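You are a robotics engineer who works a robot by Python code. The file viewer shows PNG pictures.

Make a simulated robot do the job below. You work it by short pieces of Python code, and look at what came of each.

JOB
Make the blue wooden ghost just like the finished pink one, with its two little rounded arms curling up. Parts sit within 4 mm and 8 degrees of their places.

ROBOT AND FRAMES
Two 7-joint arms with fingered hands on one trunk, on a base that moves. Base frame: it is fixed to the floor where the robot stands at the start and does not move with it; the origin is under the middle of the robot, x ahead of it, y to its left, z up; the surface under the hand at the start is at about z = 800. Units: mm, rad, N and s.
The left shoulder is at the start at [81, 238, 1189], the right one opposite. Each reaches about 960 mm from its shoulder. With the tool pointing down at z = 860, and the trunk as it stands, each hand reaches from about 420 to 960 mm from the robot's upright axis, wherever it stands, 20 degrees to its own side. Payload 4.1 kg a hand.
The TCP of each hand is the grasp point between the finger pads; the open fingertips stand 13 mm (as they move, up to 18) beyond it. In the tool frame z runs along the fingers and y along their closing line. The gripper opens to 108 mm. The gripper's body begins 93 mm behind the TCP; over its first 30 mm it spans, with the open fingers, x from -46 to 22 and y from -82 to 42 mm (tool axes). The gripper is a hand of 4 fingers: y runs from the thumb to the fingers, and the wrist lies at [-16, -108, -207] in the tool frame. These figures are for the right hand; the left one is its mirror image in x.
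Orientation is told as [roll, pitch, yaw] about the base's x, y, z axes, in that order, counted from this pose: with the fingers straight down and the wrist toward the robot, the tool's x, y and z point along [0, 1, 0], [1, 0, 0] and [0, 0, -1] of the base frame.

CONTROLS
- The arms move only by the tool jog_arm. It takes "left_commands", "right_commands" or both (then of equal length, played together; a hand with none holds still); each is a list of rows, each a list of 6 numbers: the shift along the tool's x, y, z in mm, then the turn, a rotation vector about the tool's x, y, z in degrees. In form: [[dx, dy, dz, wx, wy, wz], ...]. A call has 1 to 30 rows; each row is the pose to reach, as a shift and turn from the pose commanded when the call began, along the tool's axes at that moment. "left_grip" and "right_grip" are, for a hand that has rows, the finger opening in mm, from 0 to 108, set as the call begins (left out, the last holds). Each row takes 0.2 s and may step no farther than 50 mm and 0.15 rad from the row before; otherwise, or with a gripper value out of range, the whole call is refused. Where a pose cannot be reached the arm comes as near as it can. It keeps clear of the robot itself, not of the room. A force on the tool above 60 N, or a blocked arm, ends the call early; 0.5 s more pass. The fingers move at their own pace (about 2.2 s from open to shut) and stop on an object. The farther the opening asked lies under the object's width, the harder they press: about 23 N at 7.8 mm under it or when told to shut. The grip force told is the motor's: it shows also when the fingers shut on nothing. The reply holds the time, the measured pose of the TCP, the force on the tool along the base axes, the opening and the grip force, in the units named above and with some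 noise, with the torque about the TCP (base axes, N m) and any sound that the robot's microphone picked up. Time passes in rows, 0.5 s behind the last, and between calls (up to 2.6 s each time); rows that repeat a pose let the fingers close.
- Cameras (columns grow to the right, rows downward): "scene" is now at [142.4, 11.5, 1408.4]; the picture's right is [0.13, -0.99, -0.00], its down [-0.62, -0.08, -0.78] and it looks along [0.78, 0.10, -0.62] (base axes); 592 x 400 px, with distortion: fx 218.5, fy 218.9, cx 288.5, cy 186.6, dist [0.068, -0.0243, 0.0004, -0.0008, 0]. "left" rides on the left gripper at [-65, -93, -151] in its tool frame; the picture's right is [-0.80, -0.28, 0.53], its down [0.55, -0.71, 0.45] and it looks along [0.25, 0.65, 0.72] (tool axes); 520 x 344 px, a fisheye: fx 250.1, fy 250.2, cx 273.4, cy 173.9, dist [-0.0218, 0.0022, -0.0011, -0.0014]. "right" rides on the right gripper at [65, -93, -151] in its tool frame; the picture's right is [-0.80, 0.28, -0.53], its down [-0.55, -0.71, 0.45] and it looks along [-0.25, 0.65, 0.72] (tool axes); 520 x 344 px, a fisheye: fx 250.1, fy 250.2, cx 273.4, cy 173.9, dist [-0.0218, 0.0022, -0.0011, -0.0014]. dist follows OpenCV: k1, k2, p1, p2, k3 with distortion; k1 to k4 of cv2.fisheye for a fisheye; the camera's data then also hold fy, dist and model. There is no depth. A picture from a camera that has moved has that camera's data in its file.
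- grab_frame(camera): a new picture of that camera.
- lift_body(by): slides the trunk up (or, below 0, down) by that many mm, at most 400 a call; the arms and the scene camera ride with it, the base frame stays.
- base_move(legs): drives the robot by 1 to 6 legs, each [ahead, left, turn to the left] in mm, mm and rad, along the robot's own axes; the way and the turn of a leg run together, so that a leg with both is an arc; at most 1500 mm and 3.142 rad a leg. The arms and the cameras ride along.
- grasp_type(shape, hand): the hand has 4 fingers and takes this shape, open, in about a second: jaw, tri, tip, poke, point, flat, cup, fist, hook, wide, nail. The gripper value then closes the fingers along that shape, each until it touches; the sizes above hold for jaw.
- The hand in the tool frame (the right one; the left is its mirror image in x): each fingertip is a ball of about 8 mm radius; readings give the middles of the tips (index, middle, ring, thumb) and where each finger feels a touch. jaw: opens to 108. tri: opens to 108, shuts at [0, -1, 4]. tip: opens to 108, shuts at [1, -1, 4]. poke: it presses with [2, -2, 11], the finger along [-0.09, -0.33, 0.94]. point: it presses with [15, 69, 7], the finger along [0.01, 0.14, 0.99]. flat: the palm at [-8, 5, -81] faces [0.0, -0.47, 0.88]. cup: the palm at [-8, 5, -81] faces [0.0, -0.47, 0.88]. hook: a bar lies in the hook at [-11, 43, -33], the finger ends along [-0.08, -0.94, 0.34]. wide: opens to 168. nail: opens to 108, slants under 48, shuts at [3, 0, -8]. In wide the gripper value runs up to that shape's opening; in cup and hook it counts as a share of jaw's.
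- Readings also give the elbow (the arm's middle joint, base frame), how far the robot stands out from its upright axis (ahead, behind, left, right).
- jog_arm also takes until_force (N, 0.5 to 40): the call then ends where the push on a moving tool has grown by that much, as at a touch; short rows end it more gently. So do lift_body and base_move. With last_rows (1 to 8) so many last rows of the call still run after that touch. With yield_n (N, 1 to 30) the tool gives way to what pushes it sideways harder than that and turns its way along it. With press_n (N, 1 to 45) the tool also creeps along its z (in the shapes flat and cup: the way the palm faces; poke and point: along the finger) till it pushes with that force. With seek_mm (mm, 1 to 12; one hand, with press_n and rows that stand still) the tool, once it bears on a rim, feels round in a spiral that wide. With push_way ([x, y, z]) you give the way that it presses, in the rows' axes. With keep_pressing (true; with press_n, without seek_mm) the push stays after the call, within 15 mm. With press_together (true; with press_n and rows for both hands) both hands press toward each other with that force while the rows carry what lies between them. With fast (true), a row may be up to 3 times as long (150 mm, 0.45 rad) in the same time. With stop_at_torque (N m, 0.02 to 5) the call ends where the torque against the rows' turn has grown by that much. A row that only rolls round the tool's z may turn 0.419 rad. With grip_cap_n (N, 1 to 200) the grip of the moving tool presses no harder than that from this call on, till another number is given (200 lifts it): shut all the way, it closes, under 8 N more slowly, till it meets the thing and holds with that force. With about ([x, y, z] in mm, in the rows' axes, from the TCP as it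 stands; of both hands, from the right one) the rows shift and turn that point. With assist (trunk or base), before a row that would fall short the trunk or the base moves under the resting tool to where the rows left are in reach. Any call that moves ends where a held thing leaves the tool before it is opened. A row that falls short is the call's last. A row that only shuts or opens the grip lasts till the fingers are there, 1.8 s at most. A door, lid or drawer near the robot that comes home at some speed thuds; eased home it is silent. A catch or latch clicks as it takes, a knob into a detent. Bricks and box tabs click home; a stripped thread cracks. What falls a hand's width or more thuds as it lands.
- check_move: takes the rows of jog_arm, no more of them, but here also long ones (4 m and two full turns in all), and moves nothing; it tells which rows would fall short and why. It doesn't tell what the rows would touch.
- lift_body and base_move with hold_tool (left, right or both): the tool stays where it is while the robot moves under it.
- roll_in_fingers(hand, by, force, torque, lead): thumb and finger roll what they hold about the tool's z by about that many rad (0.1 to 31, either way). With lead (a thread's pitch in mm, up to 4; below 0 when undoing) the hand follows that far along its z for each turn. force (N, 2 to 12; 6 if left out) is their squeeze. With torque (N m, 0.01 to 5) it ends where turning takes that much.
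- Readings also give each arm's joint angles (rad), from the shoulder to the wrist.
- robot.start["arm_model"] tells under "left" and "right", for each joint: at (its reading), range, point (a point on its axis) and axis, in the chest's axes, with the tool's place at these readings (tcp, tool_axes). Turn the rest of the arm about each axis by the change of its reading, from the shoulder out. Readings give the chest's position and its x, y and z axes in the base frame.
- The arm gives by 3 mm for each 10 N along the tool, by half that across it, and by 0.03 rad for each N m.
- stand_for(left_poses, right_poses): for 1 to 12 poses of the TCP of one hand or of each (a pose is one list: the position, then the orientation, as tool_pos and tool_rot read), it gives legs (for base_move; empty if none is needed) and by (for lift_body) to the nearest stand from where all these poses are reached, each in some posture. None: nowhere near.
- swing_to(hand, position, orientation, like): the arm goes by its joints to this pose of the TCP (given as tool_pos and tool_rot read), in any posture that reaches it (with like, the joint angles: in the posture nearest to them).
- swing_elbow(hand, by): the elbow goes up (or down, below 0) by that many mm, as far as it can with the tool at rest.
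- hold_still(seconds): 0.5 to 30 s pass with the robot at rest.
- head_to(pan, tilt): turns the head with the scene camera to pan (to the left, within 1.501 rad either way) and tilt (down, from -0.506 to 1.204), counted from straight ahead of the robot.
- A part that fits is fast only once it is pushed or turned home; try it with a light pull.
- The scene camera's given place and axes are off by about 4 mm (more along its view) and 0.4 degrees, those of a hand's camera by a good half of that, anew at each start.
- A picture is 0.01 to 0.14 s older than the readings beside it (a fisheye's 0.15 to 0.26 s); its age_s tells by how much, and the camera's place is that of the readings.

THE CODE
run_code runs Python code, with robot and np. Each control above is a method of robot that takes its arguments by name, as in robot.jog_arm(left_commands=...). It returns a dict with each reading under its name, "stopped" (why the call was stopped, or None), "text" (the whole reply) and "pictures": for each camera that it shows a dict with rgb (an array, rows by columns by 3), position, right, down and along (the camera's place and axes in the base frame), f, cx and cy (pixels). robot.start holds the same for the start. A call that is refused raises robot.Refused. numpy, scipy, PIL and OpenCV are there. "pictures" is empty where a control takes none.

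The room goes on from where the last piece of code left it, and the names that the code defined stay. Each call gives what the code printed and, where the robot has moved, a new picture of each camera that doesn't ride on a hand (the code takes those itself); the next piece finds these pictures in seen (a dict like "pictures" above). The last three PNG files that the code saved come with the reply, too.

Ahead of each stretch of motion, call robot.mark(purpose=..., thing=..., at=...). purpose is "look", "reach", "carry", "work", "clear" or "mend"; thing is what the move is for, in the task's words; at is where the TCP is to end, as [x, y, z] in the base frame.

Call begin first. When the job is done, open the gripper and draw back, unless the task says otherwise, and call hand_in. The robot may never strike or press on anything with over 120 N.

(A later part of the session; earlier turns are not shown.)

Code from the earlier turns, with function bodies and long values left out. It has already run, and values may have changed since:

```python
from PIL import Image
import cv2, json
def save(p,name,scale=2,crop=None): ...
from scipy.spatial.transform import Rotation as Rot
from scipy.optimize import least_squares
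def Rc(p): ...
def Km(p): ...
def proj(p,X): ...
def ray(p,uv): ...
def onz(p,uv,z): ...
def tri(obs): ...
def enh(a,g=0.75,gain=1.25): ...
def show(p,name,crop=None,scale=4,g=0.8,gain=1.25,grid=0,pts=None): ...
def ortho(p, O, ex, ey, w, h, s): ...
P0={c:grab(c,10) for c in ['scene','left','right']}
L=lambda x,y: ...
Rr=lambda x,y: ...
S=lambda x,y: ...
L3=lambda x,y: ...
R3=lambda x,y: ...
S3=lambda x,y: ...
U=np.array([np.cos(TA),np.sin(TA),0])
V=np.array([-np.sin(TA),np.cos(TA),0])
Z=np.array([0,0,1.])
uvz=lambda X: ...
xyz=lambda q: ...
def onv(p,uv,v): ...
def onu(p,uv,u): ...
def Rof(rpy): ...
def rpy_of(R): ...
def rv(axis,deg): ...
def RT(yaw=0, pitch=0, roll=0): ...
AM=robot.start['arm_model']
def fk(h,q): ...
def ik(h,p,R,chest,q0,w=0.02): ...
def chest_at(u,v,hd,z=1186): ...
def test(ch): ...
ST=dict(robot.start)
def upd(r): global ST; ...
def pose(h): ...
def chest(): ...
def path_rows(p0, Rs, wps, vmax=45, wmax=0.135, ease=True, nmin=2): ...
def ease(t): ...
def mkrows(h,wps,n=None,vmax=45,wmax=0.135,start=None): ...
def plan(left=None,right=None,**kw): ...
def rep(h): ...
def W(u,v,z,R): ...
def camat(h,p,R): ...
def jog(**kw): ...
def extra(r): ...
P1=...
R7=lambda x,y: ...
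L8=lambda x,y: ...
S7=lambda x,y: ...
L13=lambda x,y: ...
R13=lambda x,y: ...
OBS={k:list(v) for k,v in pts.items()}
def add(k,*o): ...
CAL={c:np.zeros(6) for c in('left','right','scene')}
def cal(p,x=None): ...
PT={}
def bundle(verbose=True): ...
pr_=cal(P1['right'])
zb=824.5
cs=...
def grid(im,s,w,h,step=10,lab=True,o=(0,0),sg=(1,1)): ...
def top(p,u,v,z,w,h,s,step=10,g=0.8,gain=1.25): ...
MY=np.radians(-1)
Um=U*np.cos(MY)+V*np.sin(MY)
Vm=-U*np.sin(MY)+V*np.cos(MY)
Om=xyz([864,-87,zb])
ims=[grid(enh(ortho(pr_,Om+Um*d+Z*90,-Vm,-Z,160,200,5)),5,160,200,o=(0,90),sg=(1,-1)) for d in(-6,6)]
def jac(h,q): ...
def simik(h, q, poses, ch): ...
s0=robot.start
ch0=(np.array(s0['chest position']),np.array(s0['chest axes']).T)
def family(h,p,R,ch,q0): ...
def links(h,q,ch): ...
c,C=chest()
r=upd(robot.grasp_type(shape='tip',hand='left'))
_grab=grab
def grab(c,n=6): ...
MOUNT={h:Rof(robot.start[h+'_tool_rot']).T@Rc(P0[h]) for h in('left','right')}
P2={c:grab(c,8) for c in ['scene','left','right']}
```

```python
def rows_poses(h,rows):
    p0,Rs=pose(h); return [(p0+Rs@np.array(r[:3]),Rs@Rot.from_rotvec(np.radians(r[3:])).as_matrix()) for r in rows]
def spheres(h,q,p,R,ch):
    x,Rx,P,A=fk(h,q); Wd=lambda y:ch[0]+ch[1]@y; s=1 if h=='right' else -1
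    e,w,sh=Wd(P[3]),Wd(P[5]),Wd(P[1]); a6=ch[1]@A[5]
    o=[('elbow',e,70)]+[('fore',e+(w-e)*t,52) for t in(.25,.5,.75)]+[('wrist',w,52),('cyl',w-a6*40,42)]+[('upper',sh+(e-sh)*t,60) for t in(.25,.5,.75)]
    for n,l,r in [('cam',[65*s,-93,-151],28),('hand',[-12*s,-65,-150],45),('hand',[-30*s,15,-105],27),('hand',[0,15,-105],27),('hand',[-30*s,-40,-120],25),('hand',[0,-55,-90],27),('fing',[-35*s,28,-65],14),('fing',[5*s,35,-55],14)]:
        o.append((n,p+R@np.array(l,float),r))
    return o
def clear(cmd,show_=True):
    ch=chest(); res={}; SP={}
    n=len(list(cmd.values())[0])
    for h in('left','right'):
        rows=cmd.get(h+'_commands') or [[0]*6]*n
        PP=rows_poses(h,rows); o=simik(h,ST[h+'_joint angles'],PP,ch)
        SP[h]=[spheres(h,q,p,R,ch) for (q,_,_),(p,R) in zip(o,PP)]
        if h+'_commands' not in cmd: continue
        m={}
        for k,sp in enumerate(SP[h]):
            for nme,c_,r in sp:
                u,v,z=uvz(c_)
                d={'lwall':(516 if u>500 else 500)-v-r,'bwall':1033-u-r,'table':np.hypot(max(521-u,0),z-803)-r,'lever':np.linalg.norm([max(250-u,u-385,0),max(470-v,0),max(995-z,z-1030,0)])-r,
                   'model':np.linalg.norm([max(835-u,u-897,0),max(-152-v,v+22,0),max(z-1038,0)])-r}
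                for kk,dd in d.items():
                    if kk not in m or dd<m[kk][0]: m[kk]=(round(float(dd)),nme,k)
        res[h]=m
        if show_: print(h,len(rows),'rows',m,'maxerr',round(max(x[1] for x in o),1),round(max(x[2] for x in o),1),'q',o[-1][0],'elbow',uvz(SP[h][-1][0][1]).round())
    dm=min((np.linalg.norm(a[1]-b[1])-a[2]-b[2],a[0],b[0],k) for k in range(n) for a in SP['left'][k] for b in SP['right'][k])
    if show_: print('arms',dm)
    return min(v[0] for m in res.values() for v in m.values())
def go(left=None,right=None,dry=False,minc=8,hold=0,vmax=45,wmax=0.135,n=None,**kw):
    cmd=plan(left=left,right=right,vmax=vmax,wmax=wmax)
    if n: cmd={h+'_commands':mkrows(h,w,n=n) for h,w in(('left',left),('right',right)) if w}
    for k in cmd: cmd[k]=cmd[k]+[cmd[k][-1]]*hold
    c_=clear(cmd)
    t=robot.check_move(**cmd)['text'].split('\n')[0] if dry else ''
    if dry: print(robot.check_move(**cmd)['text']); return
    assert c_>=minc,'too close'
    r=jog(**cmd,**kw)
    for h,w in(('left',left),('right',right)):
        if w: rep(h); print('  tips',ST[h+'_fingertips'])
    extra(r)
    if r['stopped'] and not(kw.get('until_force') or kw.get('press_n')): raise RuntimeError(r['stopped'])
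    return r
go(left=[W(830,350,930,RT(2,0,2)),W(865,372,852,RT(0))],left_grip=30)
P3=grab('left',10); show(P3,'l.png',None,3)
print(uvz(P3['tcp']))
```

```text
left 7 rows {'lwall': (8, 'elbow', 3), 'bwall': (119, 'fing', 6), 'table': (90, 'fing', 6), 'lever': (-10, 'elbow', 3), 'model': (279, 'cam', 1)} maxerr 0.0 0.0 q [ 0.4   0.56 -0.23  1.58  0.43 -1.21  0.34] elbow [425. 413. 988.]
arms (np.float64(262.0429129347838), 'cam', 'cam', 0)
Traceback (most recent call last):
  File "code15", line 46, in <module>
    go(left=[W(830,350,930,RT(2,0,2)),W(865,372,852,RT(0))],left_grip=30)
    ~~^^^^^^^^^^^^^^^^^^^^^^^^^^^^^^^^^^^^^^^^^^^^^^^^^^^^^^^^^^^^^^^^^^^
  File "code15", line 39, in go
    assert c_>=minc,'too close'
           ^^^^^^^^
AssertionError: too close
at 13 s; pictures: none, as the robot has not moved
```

```python
def clr_sp(SPs):
    m={}
    for k,sp in enumerate(SPs):
        for nme,c_,r in sp:
            u,v,z=uvz(c_)
            d={'lwall':(516 if u>500 else 500)-v-r,'bwall':1033-u-r,'table':np.hypot(max(521-u,0),z-803)-r,'lever':np.linalg.norm([max(250-u,u-385,0),max(470-v,0),max(995-z,z-1030,0)])-r,
               'model':np.linalg.norm([max(835-u,u-897,0),max(-152-v,v+22,0),max(z-1038,0)])-r}
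            for kk,dd in d.items():
                if kk not in m or dd<m[kk][0]: m[kk]=(round(float(dd)),nme,k)
    return m
def simswing(h,q1,n=12):
    ch=chest(); q0=np.array(ST[h+'_joint angles']); SP=[];tp=[]
    for t in np.linspace(0,1,n):
        q=q0+(q1-q0)*t; x,Rx,_,_=fk(h,q); p=ch[0]+ch[1]@x; R=ch[1]@Rx; SP.append(spheres(h,q,p,R,ch)); tp.append(uvz(p).round())
    print(clr_sp(SP)); print(np.array(tp)[::2].tolist())
ch=chest(); p,R=W(865,372,858,RT(0))
F=family('left',p,R,ch,ST['left_joint angles']); E=np.array([links('left',q,ch)[0] for q in F])
qs=np.array(ST['left_joint angles'])
i=min(range(len(F)),key=lambda i:abs(E[i,1]-335)+ (1000 if E[i,2]>1100 else 0)); qA=F[i]; print(qA,E[i]); simswing('left',qA)
# the whole job from this posture
def chain(h,q,p,R,wps):
    ch=chest()
    for nme,w in wps:
        S_,f=path_rows(p,R,w); PP=[f(t) for t in np.linspace(0,1,int(S_*1.5)+3)]
        o=simik(h,q,PP,ch); q=o[-1][0]; p,R=PP[-1]
        m=clr_sp([spheres(h,a[0],b[0],b[1],ch) for a,b in zip(o,PP)])
        print(nme,'err',round(max(x[1] for x in o),1),q,links(h,q,ch)[0].round(),{k:v[:2] for k,v in m.items() if v[0]<40})
    return q,p,R
chain('left',qA,p,R,[('eyeB',[W(969,309,815,RT(0))]),('he2',[W(809,351,828,RT(0))]),('eyeA',[W(958,453,815,RT(20,0,12))]),('he1',[W(809,379,828,RT(0,0,12))]),
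 ('mouth',[W(847,445,815,RT(15,0,12))]),('hm',[W(833,365,828,RT(0,0,12))]),('arm1',[W(770,296,815,RT(95))]),('h1',[W(856,390,828,RT(-5))]),('arm2',[W(930,256,815,RT(-87,0,15))]),('h2',[W(851,326,828,RT(73,0,15))]),('body',[W(815,365,815,RT(90))])]);
```

```text
[ 0.42  0.32  0.05  1.56  0.28 -1.33  0.07] [438.28 336.47 959.06]
{'lwall': (26, 'elbow', 0), 'bwall': (119, 'fing', 11), 'table': (96, 'fing', 11), 'lever': (31, 'elbow', 0), 'model': (270, 'cam', 4)}
[[749.0, 288.0, 1050.0], [781.0, 299.0, 1027.0], [809.0, 313.0, 999.0], [833.0, 330.0, 965.0], [851.0, 347.0, 926.0], [862.0, 364.0, 882.0]]
eyeB err 0.0 [ 0.68  0.24 -0.04  1.02  0.21 -1.04  0.12] [ 524.  287. 1010.] {'bwall': (15, 'fing')}
he2 err 0.0 [ 0.27  0.26  0.03  1.72  0.22 -1.34  0.09] [382. 323. 928.] {'bwall': (15, 'fing')}
eyeA err 0.0 [ 0.73  0.33 -0.02  0.82 -0.1  -1.01  0.39] [ 537.  316. 1031.] {'lwall': (20, 'fing'), 'bwall': (23, 'fing')}
he1 err 0.0 [ 0.26  0.28 -0.03  1.7   0.04 -1.31  0.06] [380. 326. 929.] {'lwall': (20, 'fing'), 'bwall': (23, 'fing')}
mouth err 0.0 [ 0.38  0.29  0.05  1.42 -0.08 -1.24  0.23] [426. 328. 949.] {'lwall': (30, 'fing')}
hm err 0.0 [ 0.32  0.26 -0.04  1.62  0.02 -1.29  0.08] [402. 316. 935.] {'lwall': (30, 'fing')}
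arm1 err 0.0 [ 0.49 -0.21  0.21  1.32 -0.91 -1.76  1.53] [440. 141. 954.] {}
h1 err 0.0 [ 0.39  0.33  0.08  1.51  0.36 -1.27 -0.07] [426. 345. 956.] {'lwall': (18, 'cyl')}
arm2 err 0.0 [ 0.77  0.44 -0.25  0.97  1.17 -1.31 -1.5 ] [ 545.  345. 1054.] {'lwall': (18, 'cyl')}
h2 err 0.0 [ 0.72 -0.01  0.14  0.94 -0.71 -1.7   1.22] [ 523.  194. 1005.] {}
body err 0.0 [ 0.56 -0.04  0.22  1.2  -0.76 -1.67  1.46] [475. 198. 965.] {}
at 13 s; pictures: none, as the robot has not moved
```

```python
r=upd(robot.swing_to(hand='left',position=p.tolist(),orientation=rpy_of(R).tolist(),like=qA.tolist())); print(r['stopped'],r['t']); extra(r); rep('left')
P3=grab('left',10); show(P3,'l.png',None,3)
print(uvz(P3['tcp']))
```

```text
None 17.6

left uvz [864.9 372.2 857.4] roll,pitch,yaw [-0.1 -0.2  0.1] F [-1.1 -0.5 -1. ] w 101.0 gf 0.0 elbow [433. 342. 958.] q [ 0.41  0.33  0.04  1.58  0.29 -1.33  0.09]
[865.63 373.66 857.68]
at 21 s; pictures: scene, l.png
```

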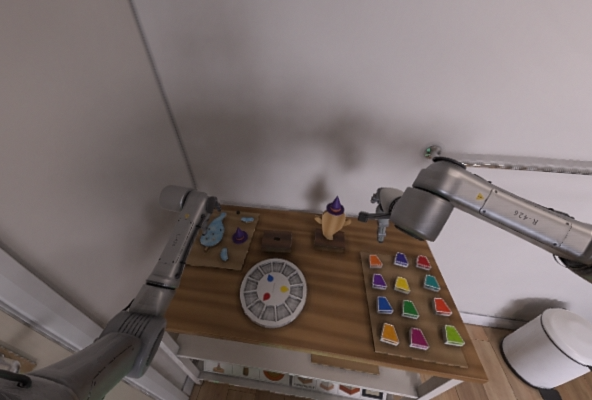

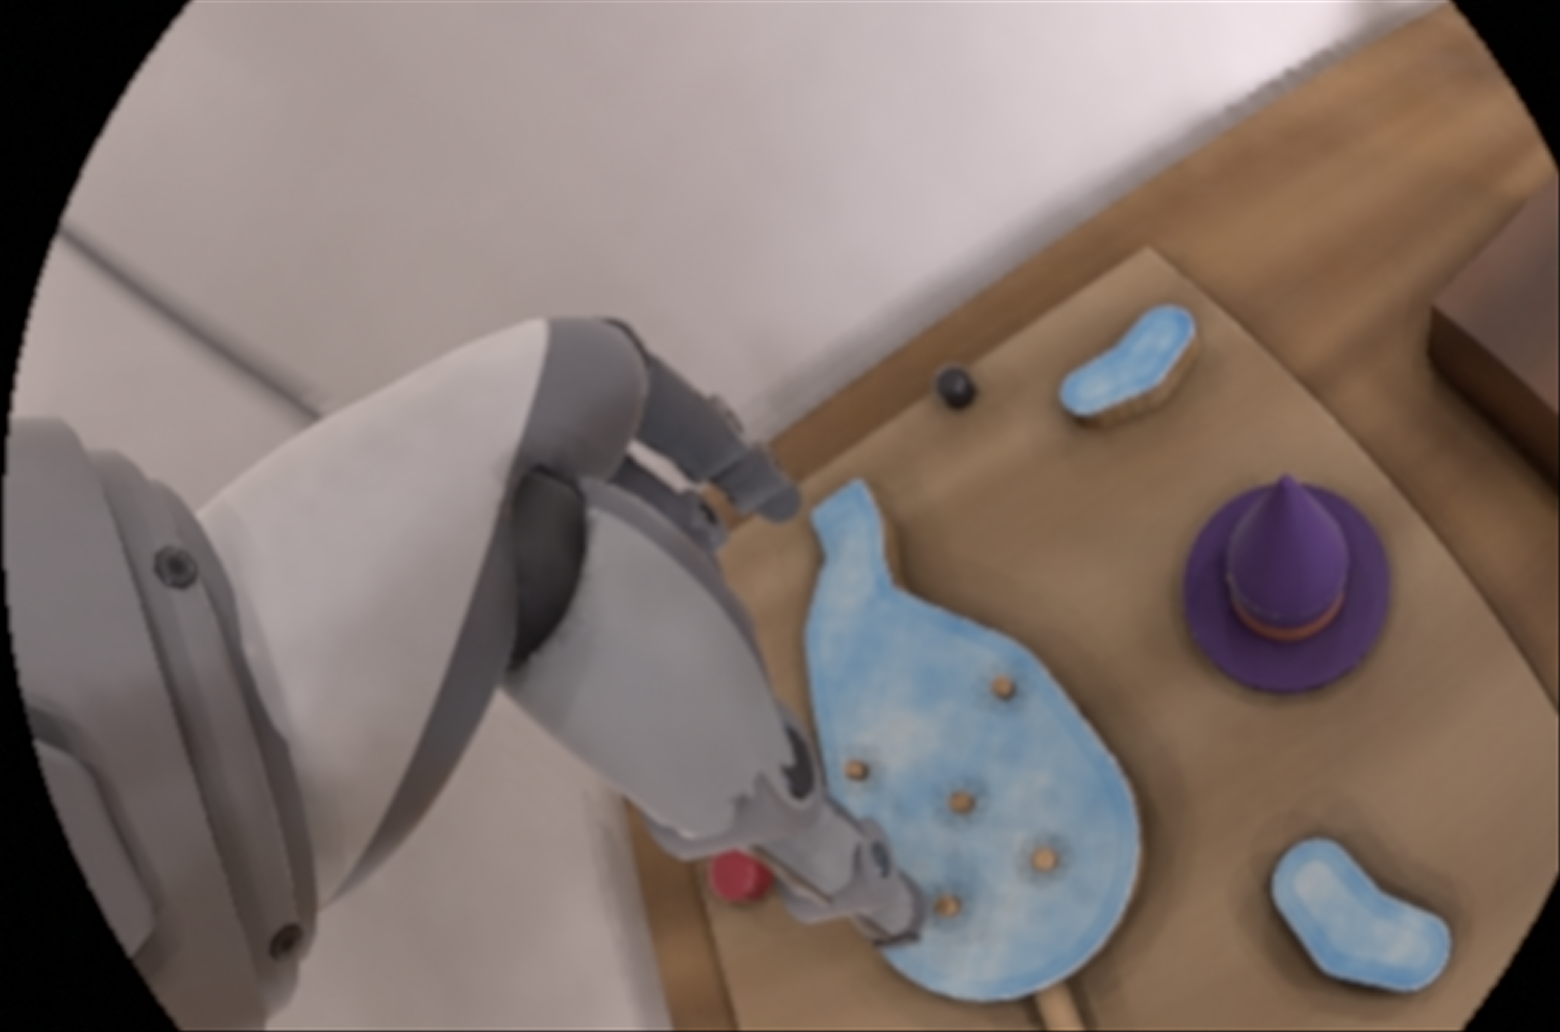

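```python
show(P3,'a.png',(225,220,395,344),9,g=1,gain=1.3)
show(P3,'b.png',(255,75,415,205),9,g=0.8)
show(P2['left'],'c.png',(255,120,435,300),7)
```

```text
at 21 s; pictures: a.png, b.png, c.png
```

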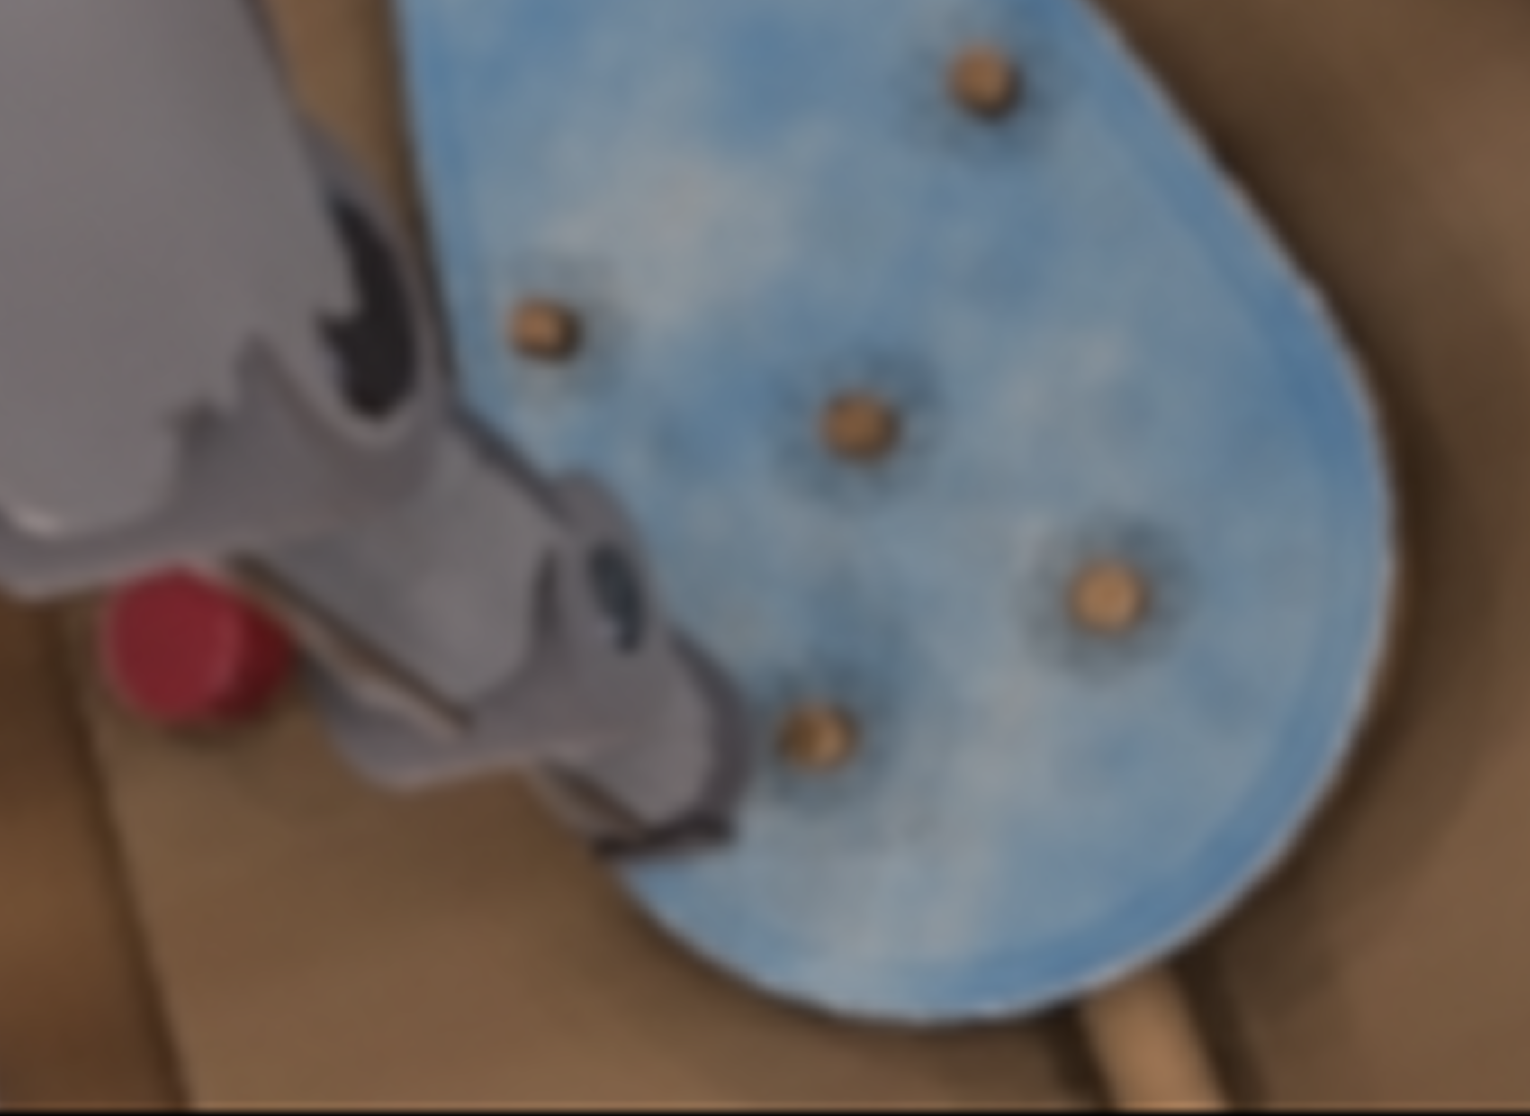

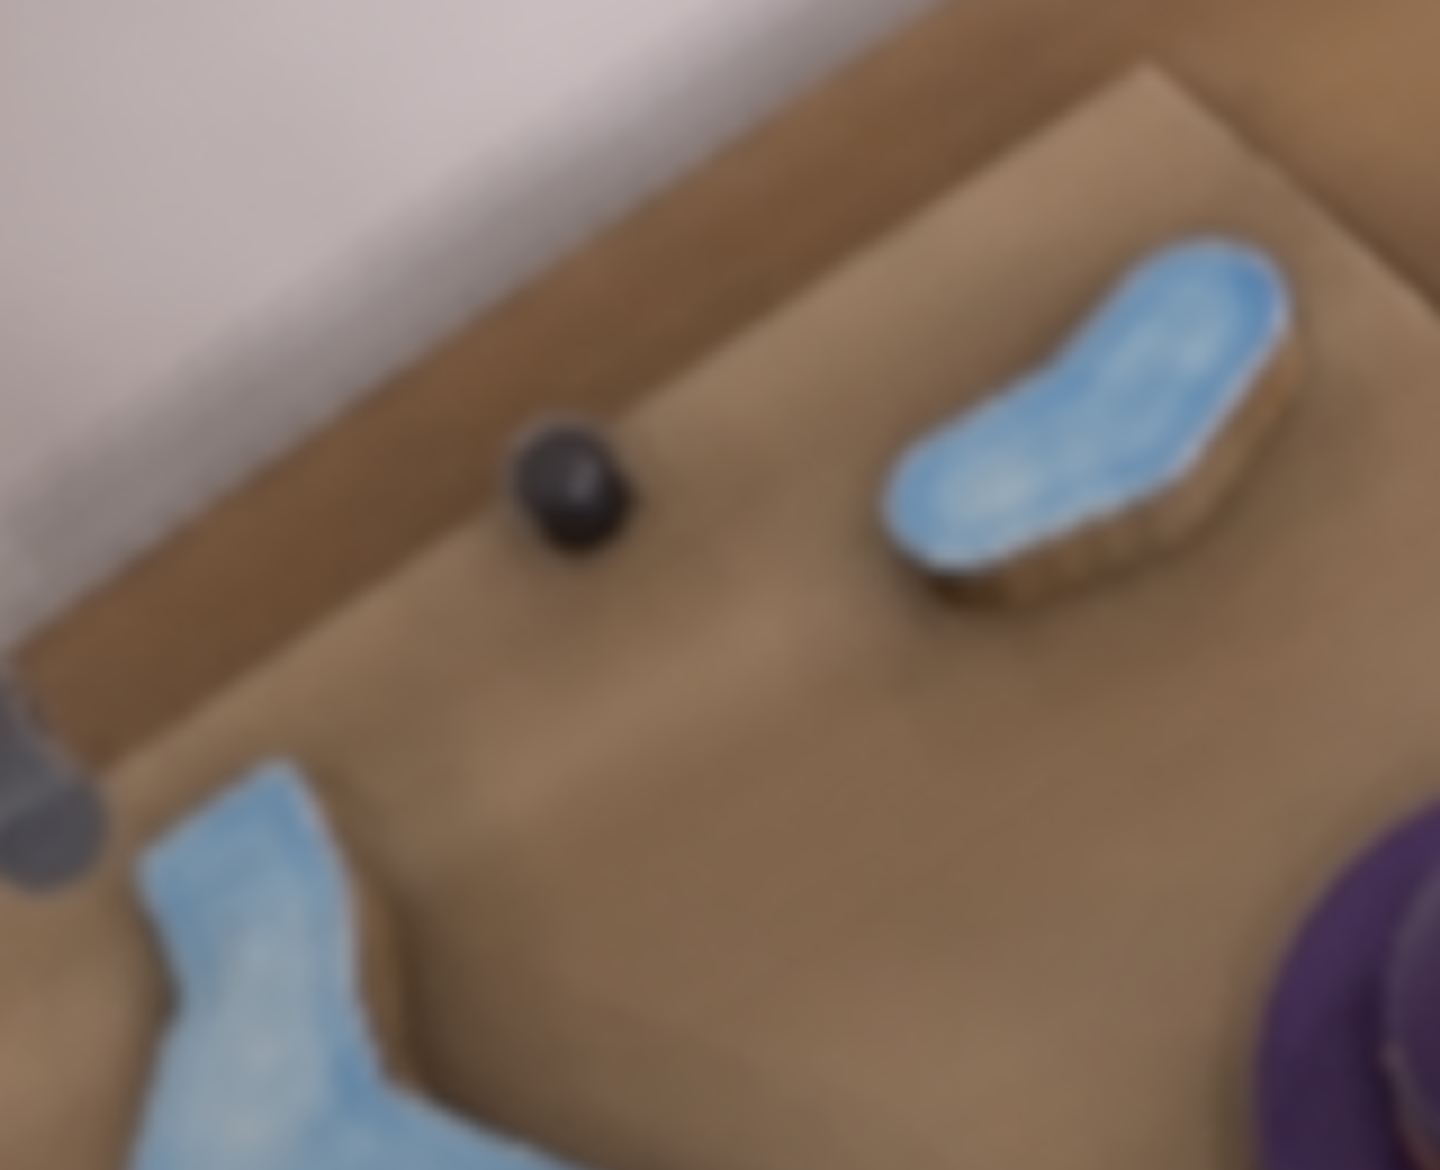

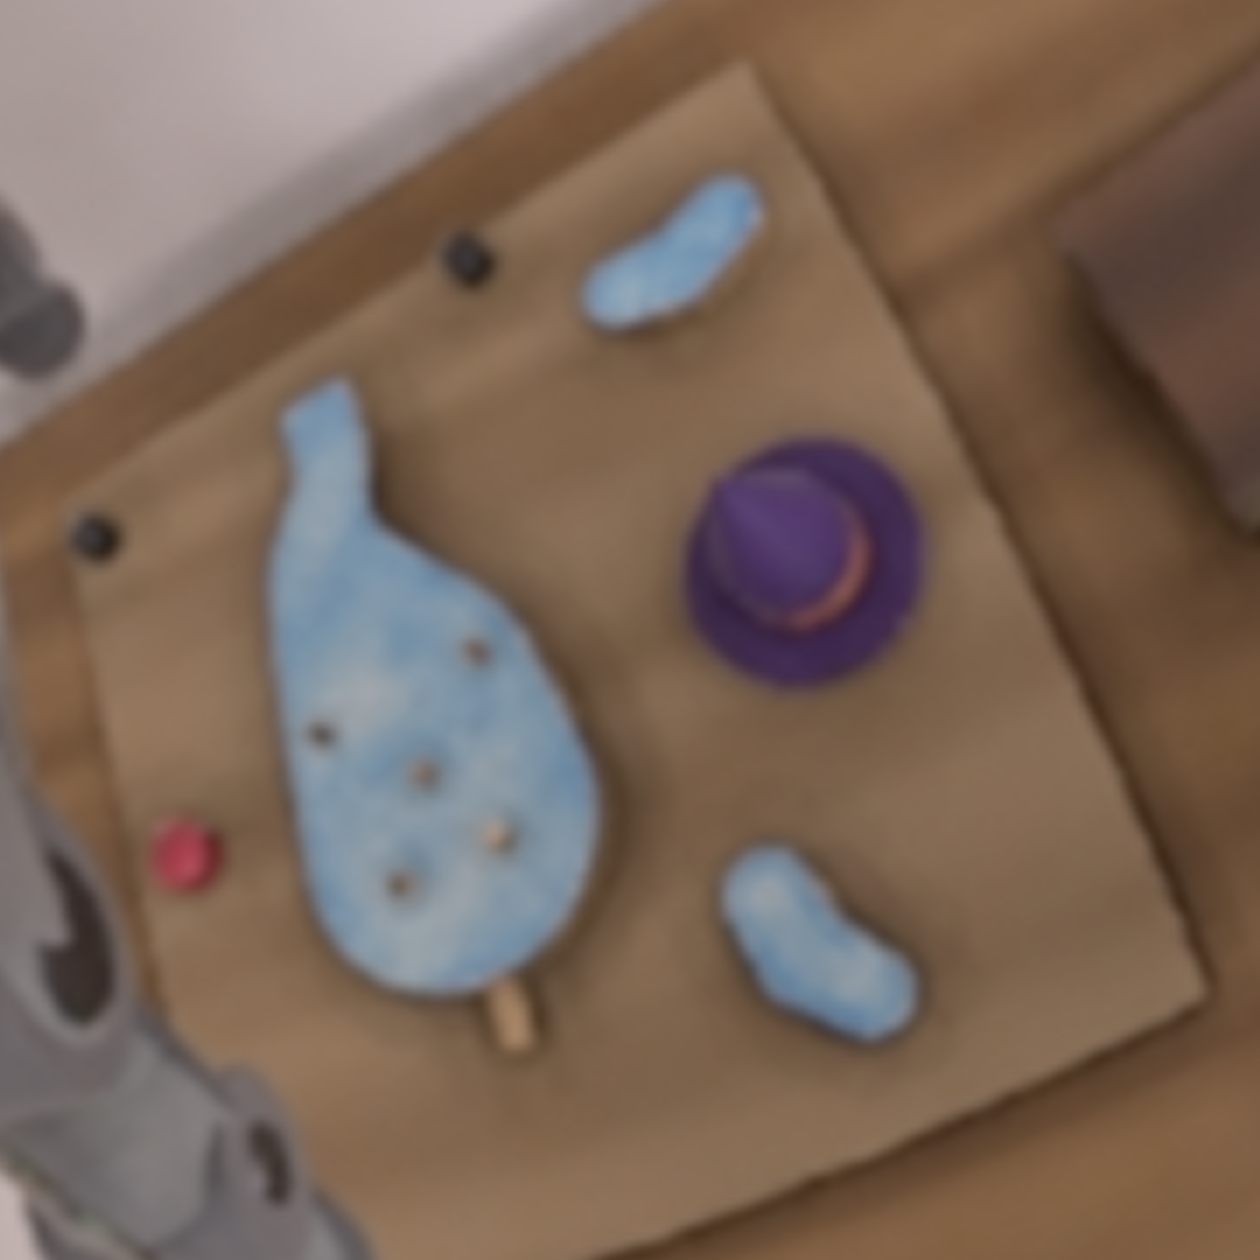

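```python
A9=lambda x,y:(P3,np.array([225+x/9,220+y/9]))
B9=lambda x,y:(P3,np.array([255+x/9,75+y/9]))
C7=lambda x,y:(P2['left'],np.array([255+x/7,120+y/7]))
add('h1',A9(546,329),C7(321,735));add('h2',A9(984,81),C7(475,651));add('hm',A9(860,427),C7(423,773));add('he1',A9(818,738),C7(400,884));add('he2',A9(1107,598),C7(496,834))
add('eyeB',B9(571,487),C7(469,261));add('eyeA',C7(96,537));add('mouth',A9(198,646),C7(186,855))
add('mat_fr',B9(1148,61),C7(746,62));add('mat_nr',C7(1209,993))
add('tabR',B9(287,757),C7(346,376),L(350,341),Rr(567,206));add('tabL',B9(135,867),C7(279,414),L(295,368),Rr(548,179))
add('notch',B9(386,1083),C7(375,519),L8(236,692),L(372,403))
add('a2in',B9(1054,362),C7(667,229));add('a2out',B9(1185,473),C7(700,293),L8(655,378))
add('hattip',(P3,np.array([1286,476])/3))
R23=lambda x,y:(P2['right'],np.array([x/3,y/3]))
add('mhat',R23(561,317));add('slot',R23(103,491),(P2['left'],np.array([1337,452])/3));add('mat_fr',R23(149,316));add('eyeB',R23(72,261));add('mb_fr',R23(527,644))
OBS['base_fl']=OBS['base_fl'][2:]; OBS.pop('base_nl');OBS.pop('base_nr')
bundle()
Image.fromarray(top(P3,850,345,813,240,280,5.5)).save('t.png')
```

```text
left [0.24 0.56 4.58] [-0.33 -0.05 -0.07]
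right [ 0.51 -0.45 -3.2 ] [0.13 0.02 0.03]
scene [-2.34  0.21 -1.21] [-0.18  0.12 -0.17]
eyeA [955.3 454.8 807.9] [0.2, 0.2, 0.2, 0.3]
eyeB [966.4 311.1 809.6] [0.7, 0.4, 0.2, 1.1, 0.3, 0.2, 0.4, 0.1]
mouth [843.7 445.5 811.7] [0.2, 0.3, 0.1, 0.7, 0.5]
h1 [855.9 392.5 817.3] [0.1, 0.2, 1.0, 0.6, 0.4]
h2 [855.7 343.9 818. ] [0.5, 0.4, 0.8, 0.4, 0.6]
hm [832.3 367.1 818.2] [0.2, 0.2, 1.1, 0.7, 0.5]
he1 [807.8 381.  819. ] [0.2, 0.1, 1.3, 0.9, 0.7]
he2 [808.1 352.8 818.8] [0.1, 0.3, 1.3, 1.1, 1.0]
hattip [839.8 262.  864.3] [0.5, 0.4, 0.4, 0.5, 0.1, 0.3]
slot [836.2 114.  824.1] [0.1, 0.4, 0.2, 0.2, 0.7, 0.2, 0.4, 0.2]
mat_nl [709.  468.2 797. ] [0.2, 0.2, 0.4]
mat_nr [706.7 216.7 802.3] [0.6, 0.5, 0.7, 0.7, 0.2, 0.4]
mat_fr [976.7 216.6 803.4] [0.4, 0.6, 0.3, 0.2, 0.4, 0.4, 0.7, 0.1, 0.4]
tablecorner [1021.5  505.8  791.6] [0.4, 0.4, 0.2]
base_fl [873.4 170.9 821.8] [0.9, 0.5, 0.7]
base_fr [880.1  62.4 821.1] [0.9, 0.2, 0.3, 1.3, 0.3]
dowel [763.4 367.5 809.6] [0.2, 0.3, 0.7]
mb_fl [906.3 -31.6 822.4] [0.2, 1.3, 1.7, 0.6, 0.2]
mb_nl [828.6 -30.5 822.7] [0.1, 0.5, 0.4]
mb_fr [ 899.3 -140.1  830.4] [0.3, 0.5, 0.3]
mhat [ 869.6  -84.9 1035. ] [0.2, 0.4, 0.2]
tabR [952.2 355.7 814.2] [0.5, 0.4, 0.5, 0.4]
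tabL [952.2 378.6 814.6] [0.8, 0.8, 0.1, 1.6]
notch [905.8 360.9 814.5] [0.6, 0.5, 1.0, 0.4]
a2in [938.8 256.7 811.1] [0.1, 0.2]
a2out [912.6 255.8 815.6] [0.1, 0.5, 0.7]
at 21 s; pictures: t.png
```

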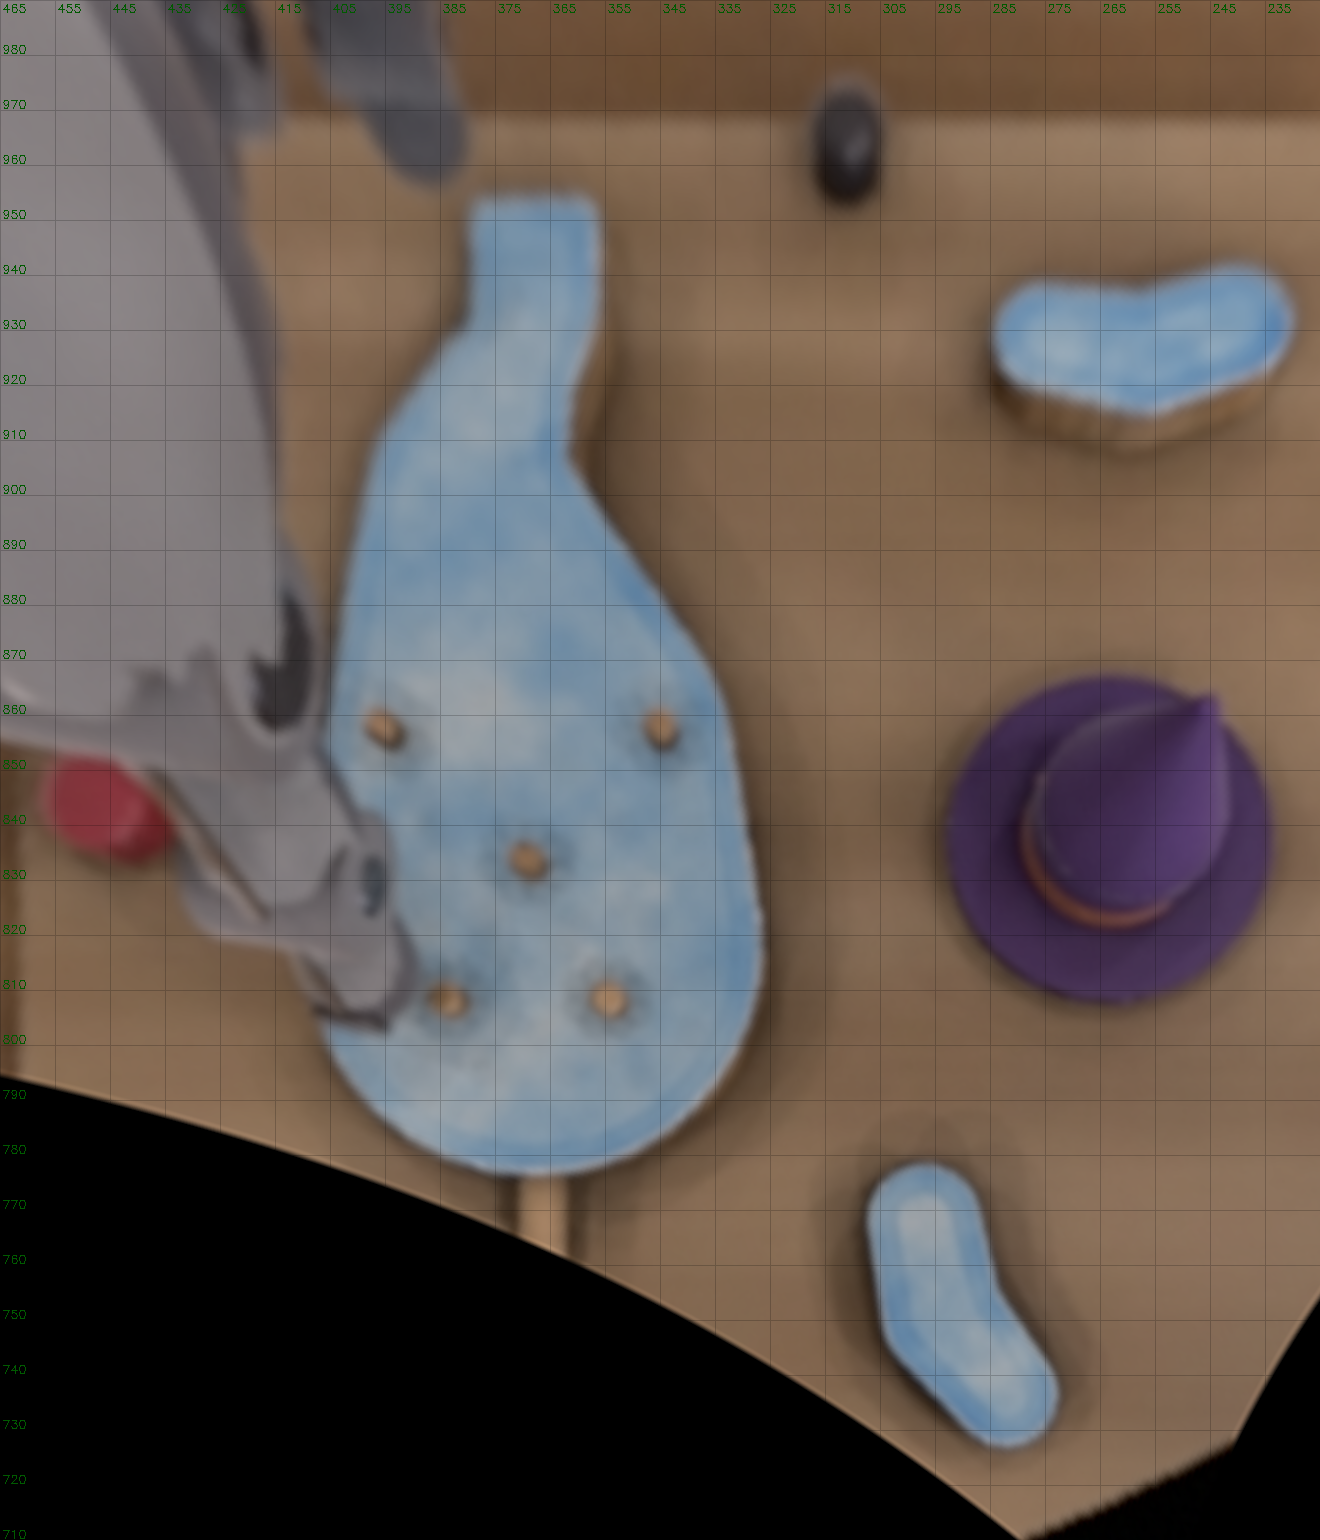

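```python
robot.mark(purpose='reach',thing='first black eye',at=xyz([966,311,815]).tolist())
go(left=[W(940,325,850,RT(0)),W(966,311,834,RT(0))],left_grip=24,hold=3,minc=5)
P4=grab('left',10); show(P4,'l.png',None,3)
print(uvz(P4['tcp']))
show(P4,'a.png',(220,150,400,290),8)
```

```text
left 7 rows {'lwall': (59, 'cyl', 0), 'bwall': (18, 'fing', 3), 'table': (72, 'fing', 3), 'lever': (86, 'elbow', 0), 'model': (240, 'cam', 6)} maxerr 0.0 0.0 q [ 0.68  0.26 -0.06  1.08  0.23 -1.09  0.14] elbow [ 521.  294. 1012.]
arms (np.float64(356.87771161109026), 'elbow', 'cam', 4)
left uvz [967.7 311.1 836.6] roll,pitch,yaw [0.  0.1 0. ] F [ 0.9 -0.7 -0.8] w 27.7 gf 5.4 elbow [ 521.  295. 1006.] q [ 0.67  0.26 -0.06  1.13  0.22 -1.11  0.14]
  tips [[-1.1, 14.5, 3.5], [8.3, -3.9, -50.3], [26.9, -6.9, -59.4], [1.2, -21.5, 1.5]]

[966.72 310.83 836.99]
at 23 s; pictures: scene, l.png, a.png
```

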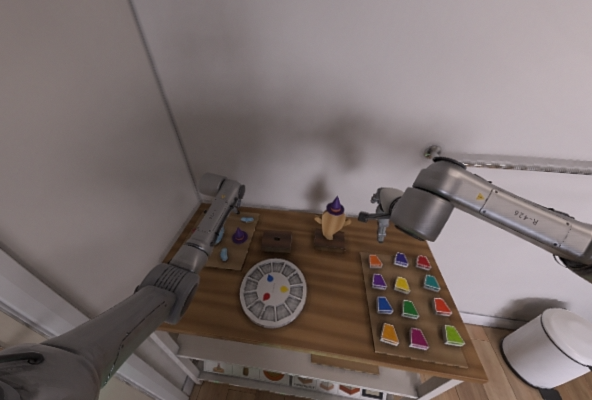

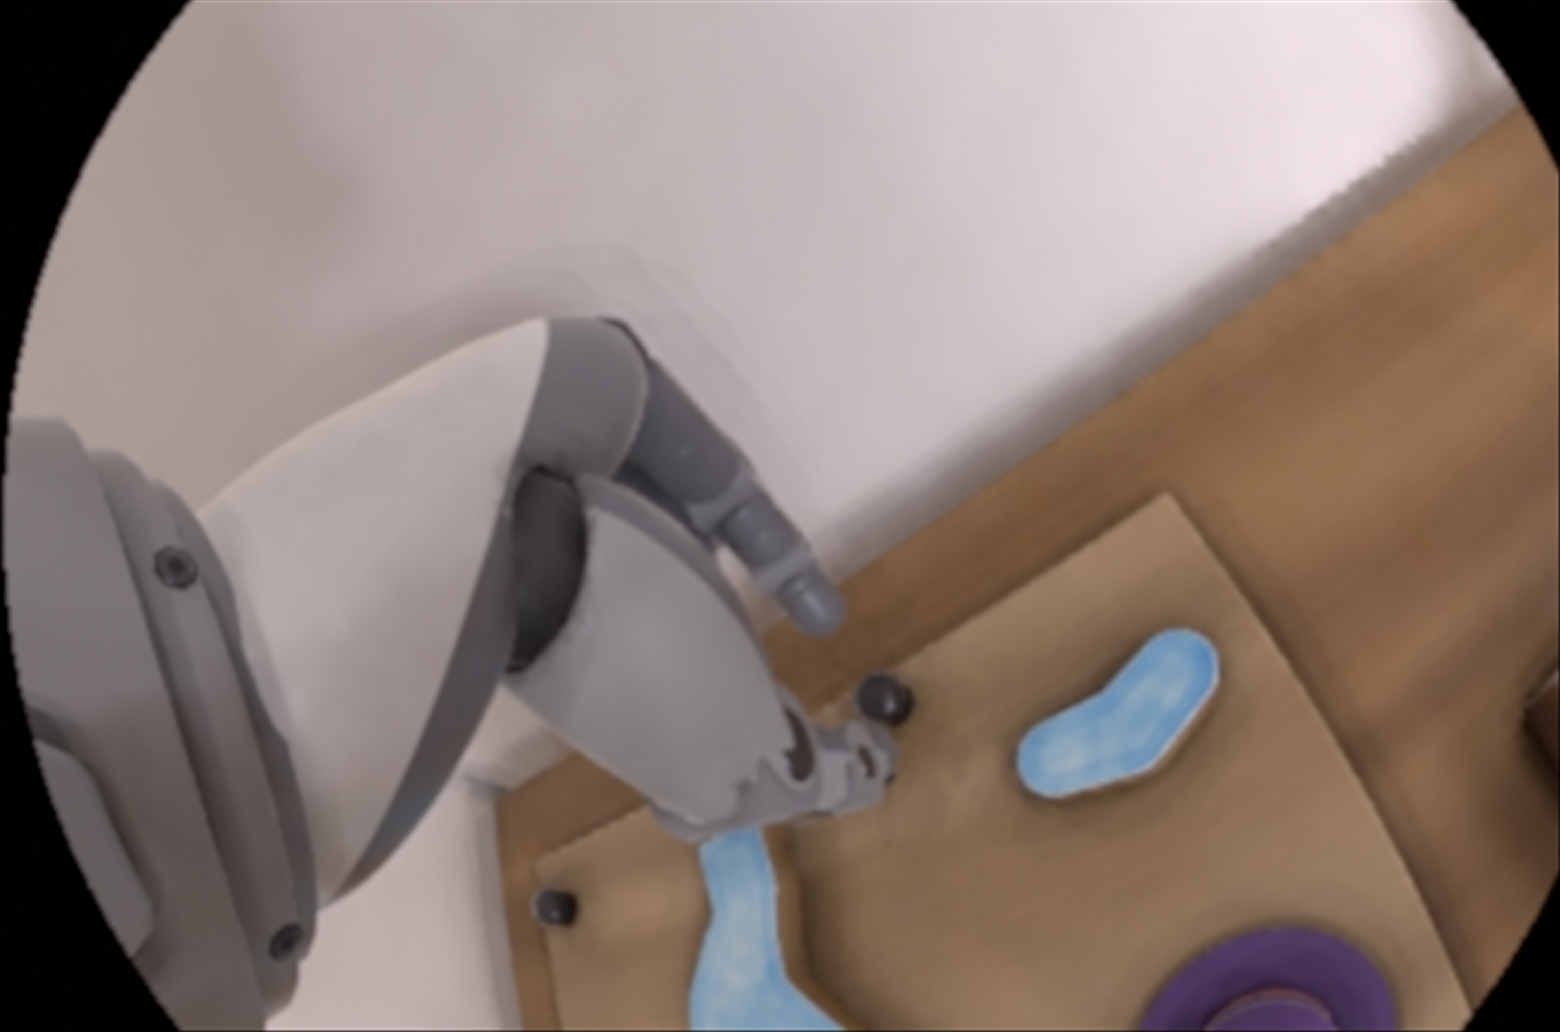

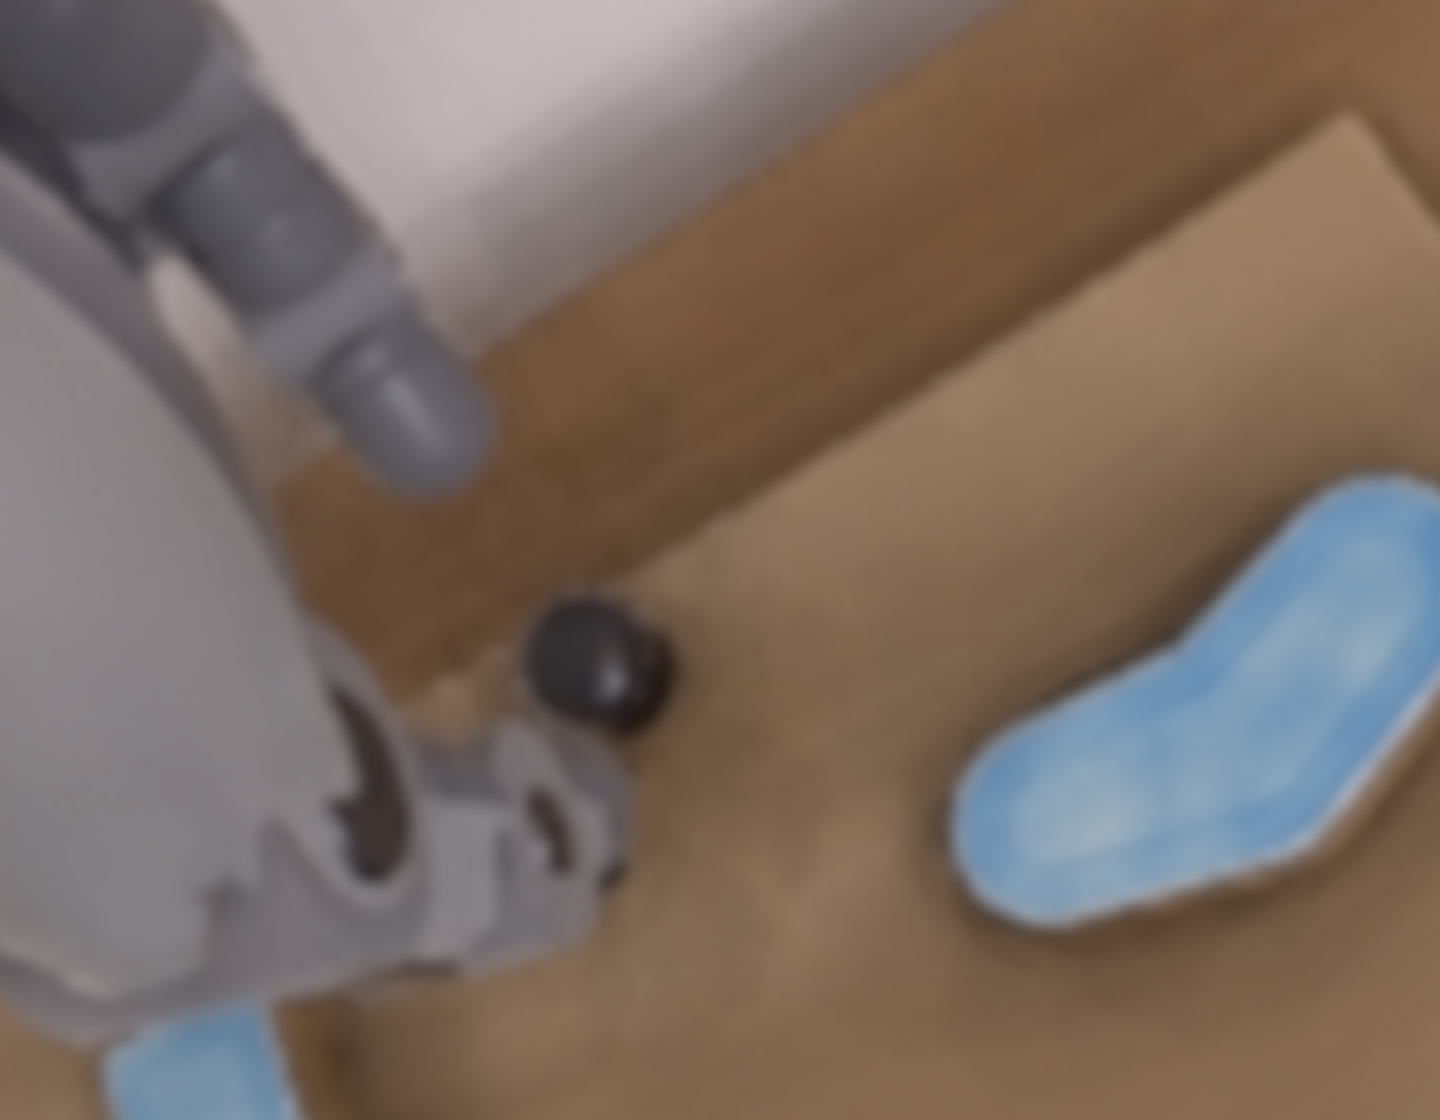

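```python
r=robot.grab_frame(camera='left'); print(r['text'],r['taken'])
print(robot.check_move(left_commands=[[0]*6])['text'])
P4=grab('left',12)
D8=lambda x,y:(P4,np.array([220+x/8,150+y/8]))
add('eyeB',D8(599,666));add('mat_fr',D8(1352,108));add('a2in',D8(1181,641));add('a2out',D8(1310,846))
add('eyeA',(P4,np.array([556,907])/3));add('notch',(P4,np.array([787,976])/3))
import inspect
src=inspect.getsource(bundle) if False else None
def bundle(verbose=True,sp=0.7,sr=0.002):
    ks=list(OBS); cams=list(CAL)
    X0=np.array([tri([(cal(p),uv) for p,uv in OBS[k]])[0] for k in ks])
    frames={}
    for i,k in enumerate(ks):
        for p,uv in OBS[k]: frames.setdefault(id(p),[p,[],[]]); frames[id(p)][1].append(i); frames[id(p)][2].append(uv)
    fl=list(frames.values())
    def f(x):
        X=x[18:18+3*len(ks)].reshape(-1,3); D=x[18+3*len(ks):].reshape(-1,6); r=[]
        for j,(p,ii,uv) in enumerate(fl):
            ci=cams.index(p['cam']); r.append(((proj(cal(p,x[6*ci:6*ci+6]+D[j]),X[ii])-np.array(uv))/0.3).ravel())
            r.append(D[j]/np.array([sp]*3+[sr]*3))
        for ci,c in enumerate(cams):
            s=1.7 if c=='scene' else 1
            r.append(x[6*ci:6*ci+6]/(s*np.array([1.5,1.5,2,.003,.003,.003])))
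        return np.concatenate(r)
    s=least_squares(f,np.r_[np.concatenate([CAL[c] for c in cams]),X0.ravel(),np.zeros(6*len(fl))],x_scale='jac',loss='soft_l1',f_scale=2)
    D=s.x[18+3*len(ks):].reshape(-1,6)
    for ci,c in enumerate(cams): CAL[c]=s.x[6*ci:6*ci+6]; print(c,CAL[c][:3],np.degrees(CAL[c][3:]))
    for j,(p,ii,uv) in enumerate(fl):
        p['D']=D[j]
        if verbose: print('frame',p['cam'],uvz(p['position']).round(),uvz(Rc(p)@D[j][:3]),np.degrees(D[j][3:]))
    for i,k in enumerate(ks):
        PT[k]=s.x[18+3*i:21+3*i]
        if verbose: print(k,uvz(PT[k]).round(1),[float(np.round(np.linalg.norm(proj(cal(p,CAL[p['cam']]+p['D']),PT[k])[0]-uv),1)) for p,uv in OBS[k]])
bundle()
show(P4,'a.png',(250,185,320,265),16,g=0.6,gain=1.6)
show(P4,'b.png',(165,280,215,325),20,g=0.6,gain=1.6)
```

```text
taken 
every row is in reach
left fingertips at the last pose, as now bent (base frame): [[1020.0, 135.0, 832.0], [1003.0, 148.0, 886.0], [1003.0, 166.0, 895.0], [985.0, 143.0, 833.0]]
left [0.85 0.03 3.54] [-0.2  -0.06 -0.05]
right [ 1.05 -0.29 -3.2 ] [ 0.09 -0.01  0.12]
scene [-3.08  0.46 -0.5 ] [-0.12  0.24 -0.12]
frame left [ 444.  362. 1130.] [ 0.04 -0.21  0.19] [0.03 0.04 0.  ]
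frame right [ 529.   30. 1219.] [ 0.3  -0.16  0.28] [ 0.05  0.09 -0.12]
frame scene [ 138.   36. 1408.] [-0.18  0.11  0.02] [-0.  0.  0.]
frame left [ 672.  194. 1191.] [ 0.12  0.19 -0.87] [-0.07  0.07 -0.07]
frame left [873. 246. 988.] [ 0.34  0.22 -0.23] [-0.02 -0.08 -0.02]
frame left [ 673.  194. 1098.] [-1.47 -0.1   1.7 ] [-0.06 -0.09 -0.07]
frame scene [ 317.    1. 1408.] [ 0.1   0.05 -0.03] [-0.01  0.03 -0.02]
frame left [ 773.  309. 1009.] [ 0.68 -0.62 -0.51] [0.04 0.03 0.15]
frame right [ 655. -113. 1165.] [ 0.25 -0.09 -0.38] [ 0.03 -0.01  0.03]
frame right [ 656. -113. 1074.] [-0.69  0.31  0.44] [-0.04 -0.08  0.14]
eyeA [953.1 451.6 811.1] [0.2, 0.1, 0.2, 0.2, 0.1]
eyeB [965.3 308.8 811.7] [0.6, 0.4, 0.3, 0.2, 0.3, 0.2, 0.3, 0.3, 0.4]
mouth [843.7 443.2 813.3] [0.2, 0.2, 0.2, 0.2, 0.0]
h1 [855.4 390.3 819.6] [0.1, 0.2, 0.0, 0.2, 0.4]
h2 [855.  341.9 820.3] [0.4, 0.2, 0.2, 0.2, 0.2]
hm [832.  365.1 820.3] [0.1, 0.1, 0.2, 0.1, 0.2]
he1 [807.7 379.  820.8] [0.1, 0.1, 0.3, 0.1, 0.2]
he2 [807.8 351.  820.6] [0.1, 0.3, 0.3, 0.3, 0.5]
hattip [839.1 260.6 865.9] [0.6, 0.3, 0.3, 0.0, 0.2, 0.1]
slot [835.  112.8 826.7] [0.3, 0.6, 0.3, 0.4, 0.4, 0.2, 0.1, 0.3]
mat_nl [709.1 466.1 798.8] [0.1, 0.0, 0.3]
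mat_nr [706.2 215.1 804.5] [0.5, 0.3, 0.5, 0.1, 0.1, 0.3]
mat_fr [975.1 214.7 806.2] [0.4, 0.6, 0.4, 0.6, 0.0, 0.4, 0.1, 0.2, 0.4, 0.4]
tablecorner [1019.8  502.7  794.5] [0.3, 0.3, 0.3]
base_fl [871.9 169.4 824.9] [0.7, 0.5, 0.6]
base_fr [878.2  61.3 824.5] [0.8, 0.3, 0.1, 1.6, 0.2]
dowel [762.6 365.5 812. ] [0.2, 0.2, 0.1]
mb_fl [904.1 -32.1 825.8] [0.2, 1.1, 1.1, 0.2, 0.3]
mb_nl [826.6 -31.  825.8] [0.1, 0.2, 0.1]
mb_fr [ 899.4 -140.2  830.1] [0.1, 0.3, 0.2]
mhat [ 868.6  -85.6 1035.7] [0.1, 0.4, 0.2]
tabR [950.5 353.2 817. ] [0.3, 0.2, 0.5, 0.5]
tabL [950.5 375.9 817.4] [0.5, 0.4, 0.3, 1.7]
notch [903.7 358.3 818.3] [0.3, 0.3, 0.6, 0.3, 0.1]
a2in [934.3 256.1 816.9] [0.2, 0.9, 0.2]
a2out [911.9 254.5 817.4] [0.4, 0.4, 0.5, 0.4]
at 23 s; pictures: scene, a.png, b.png
```

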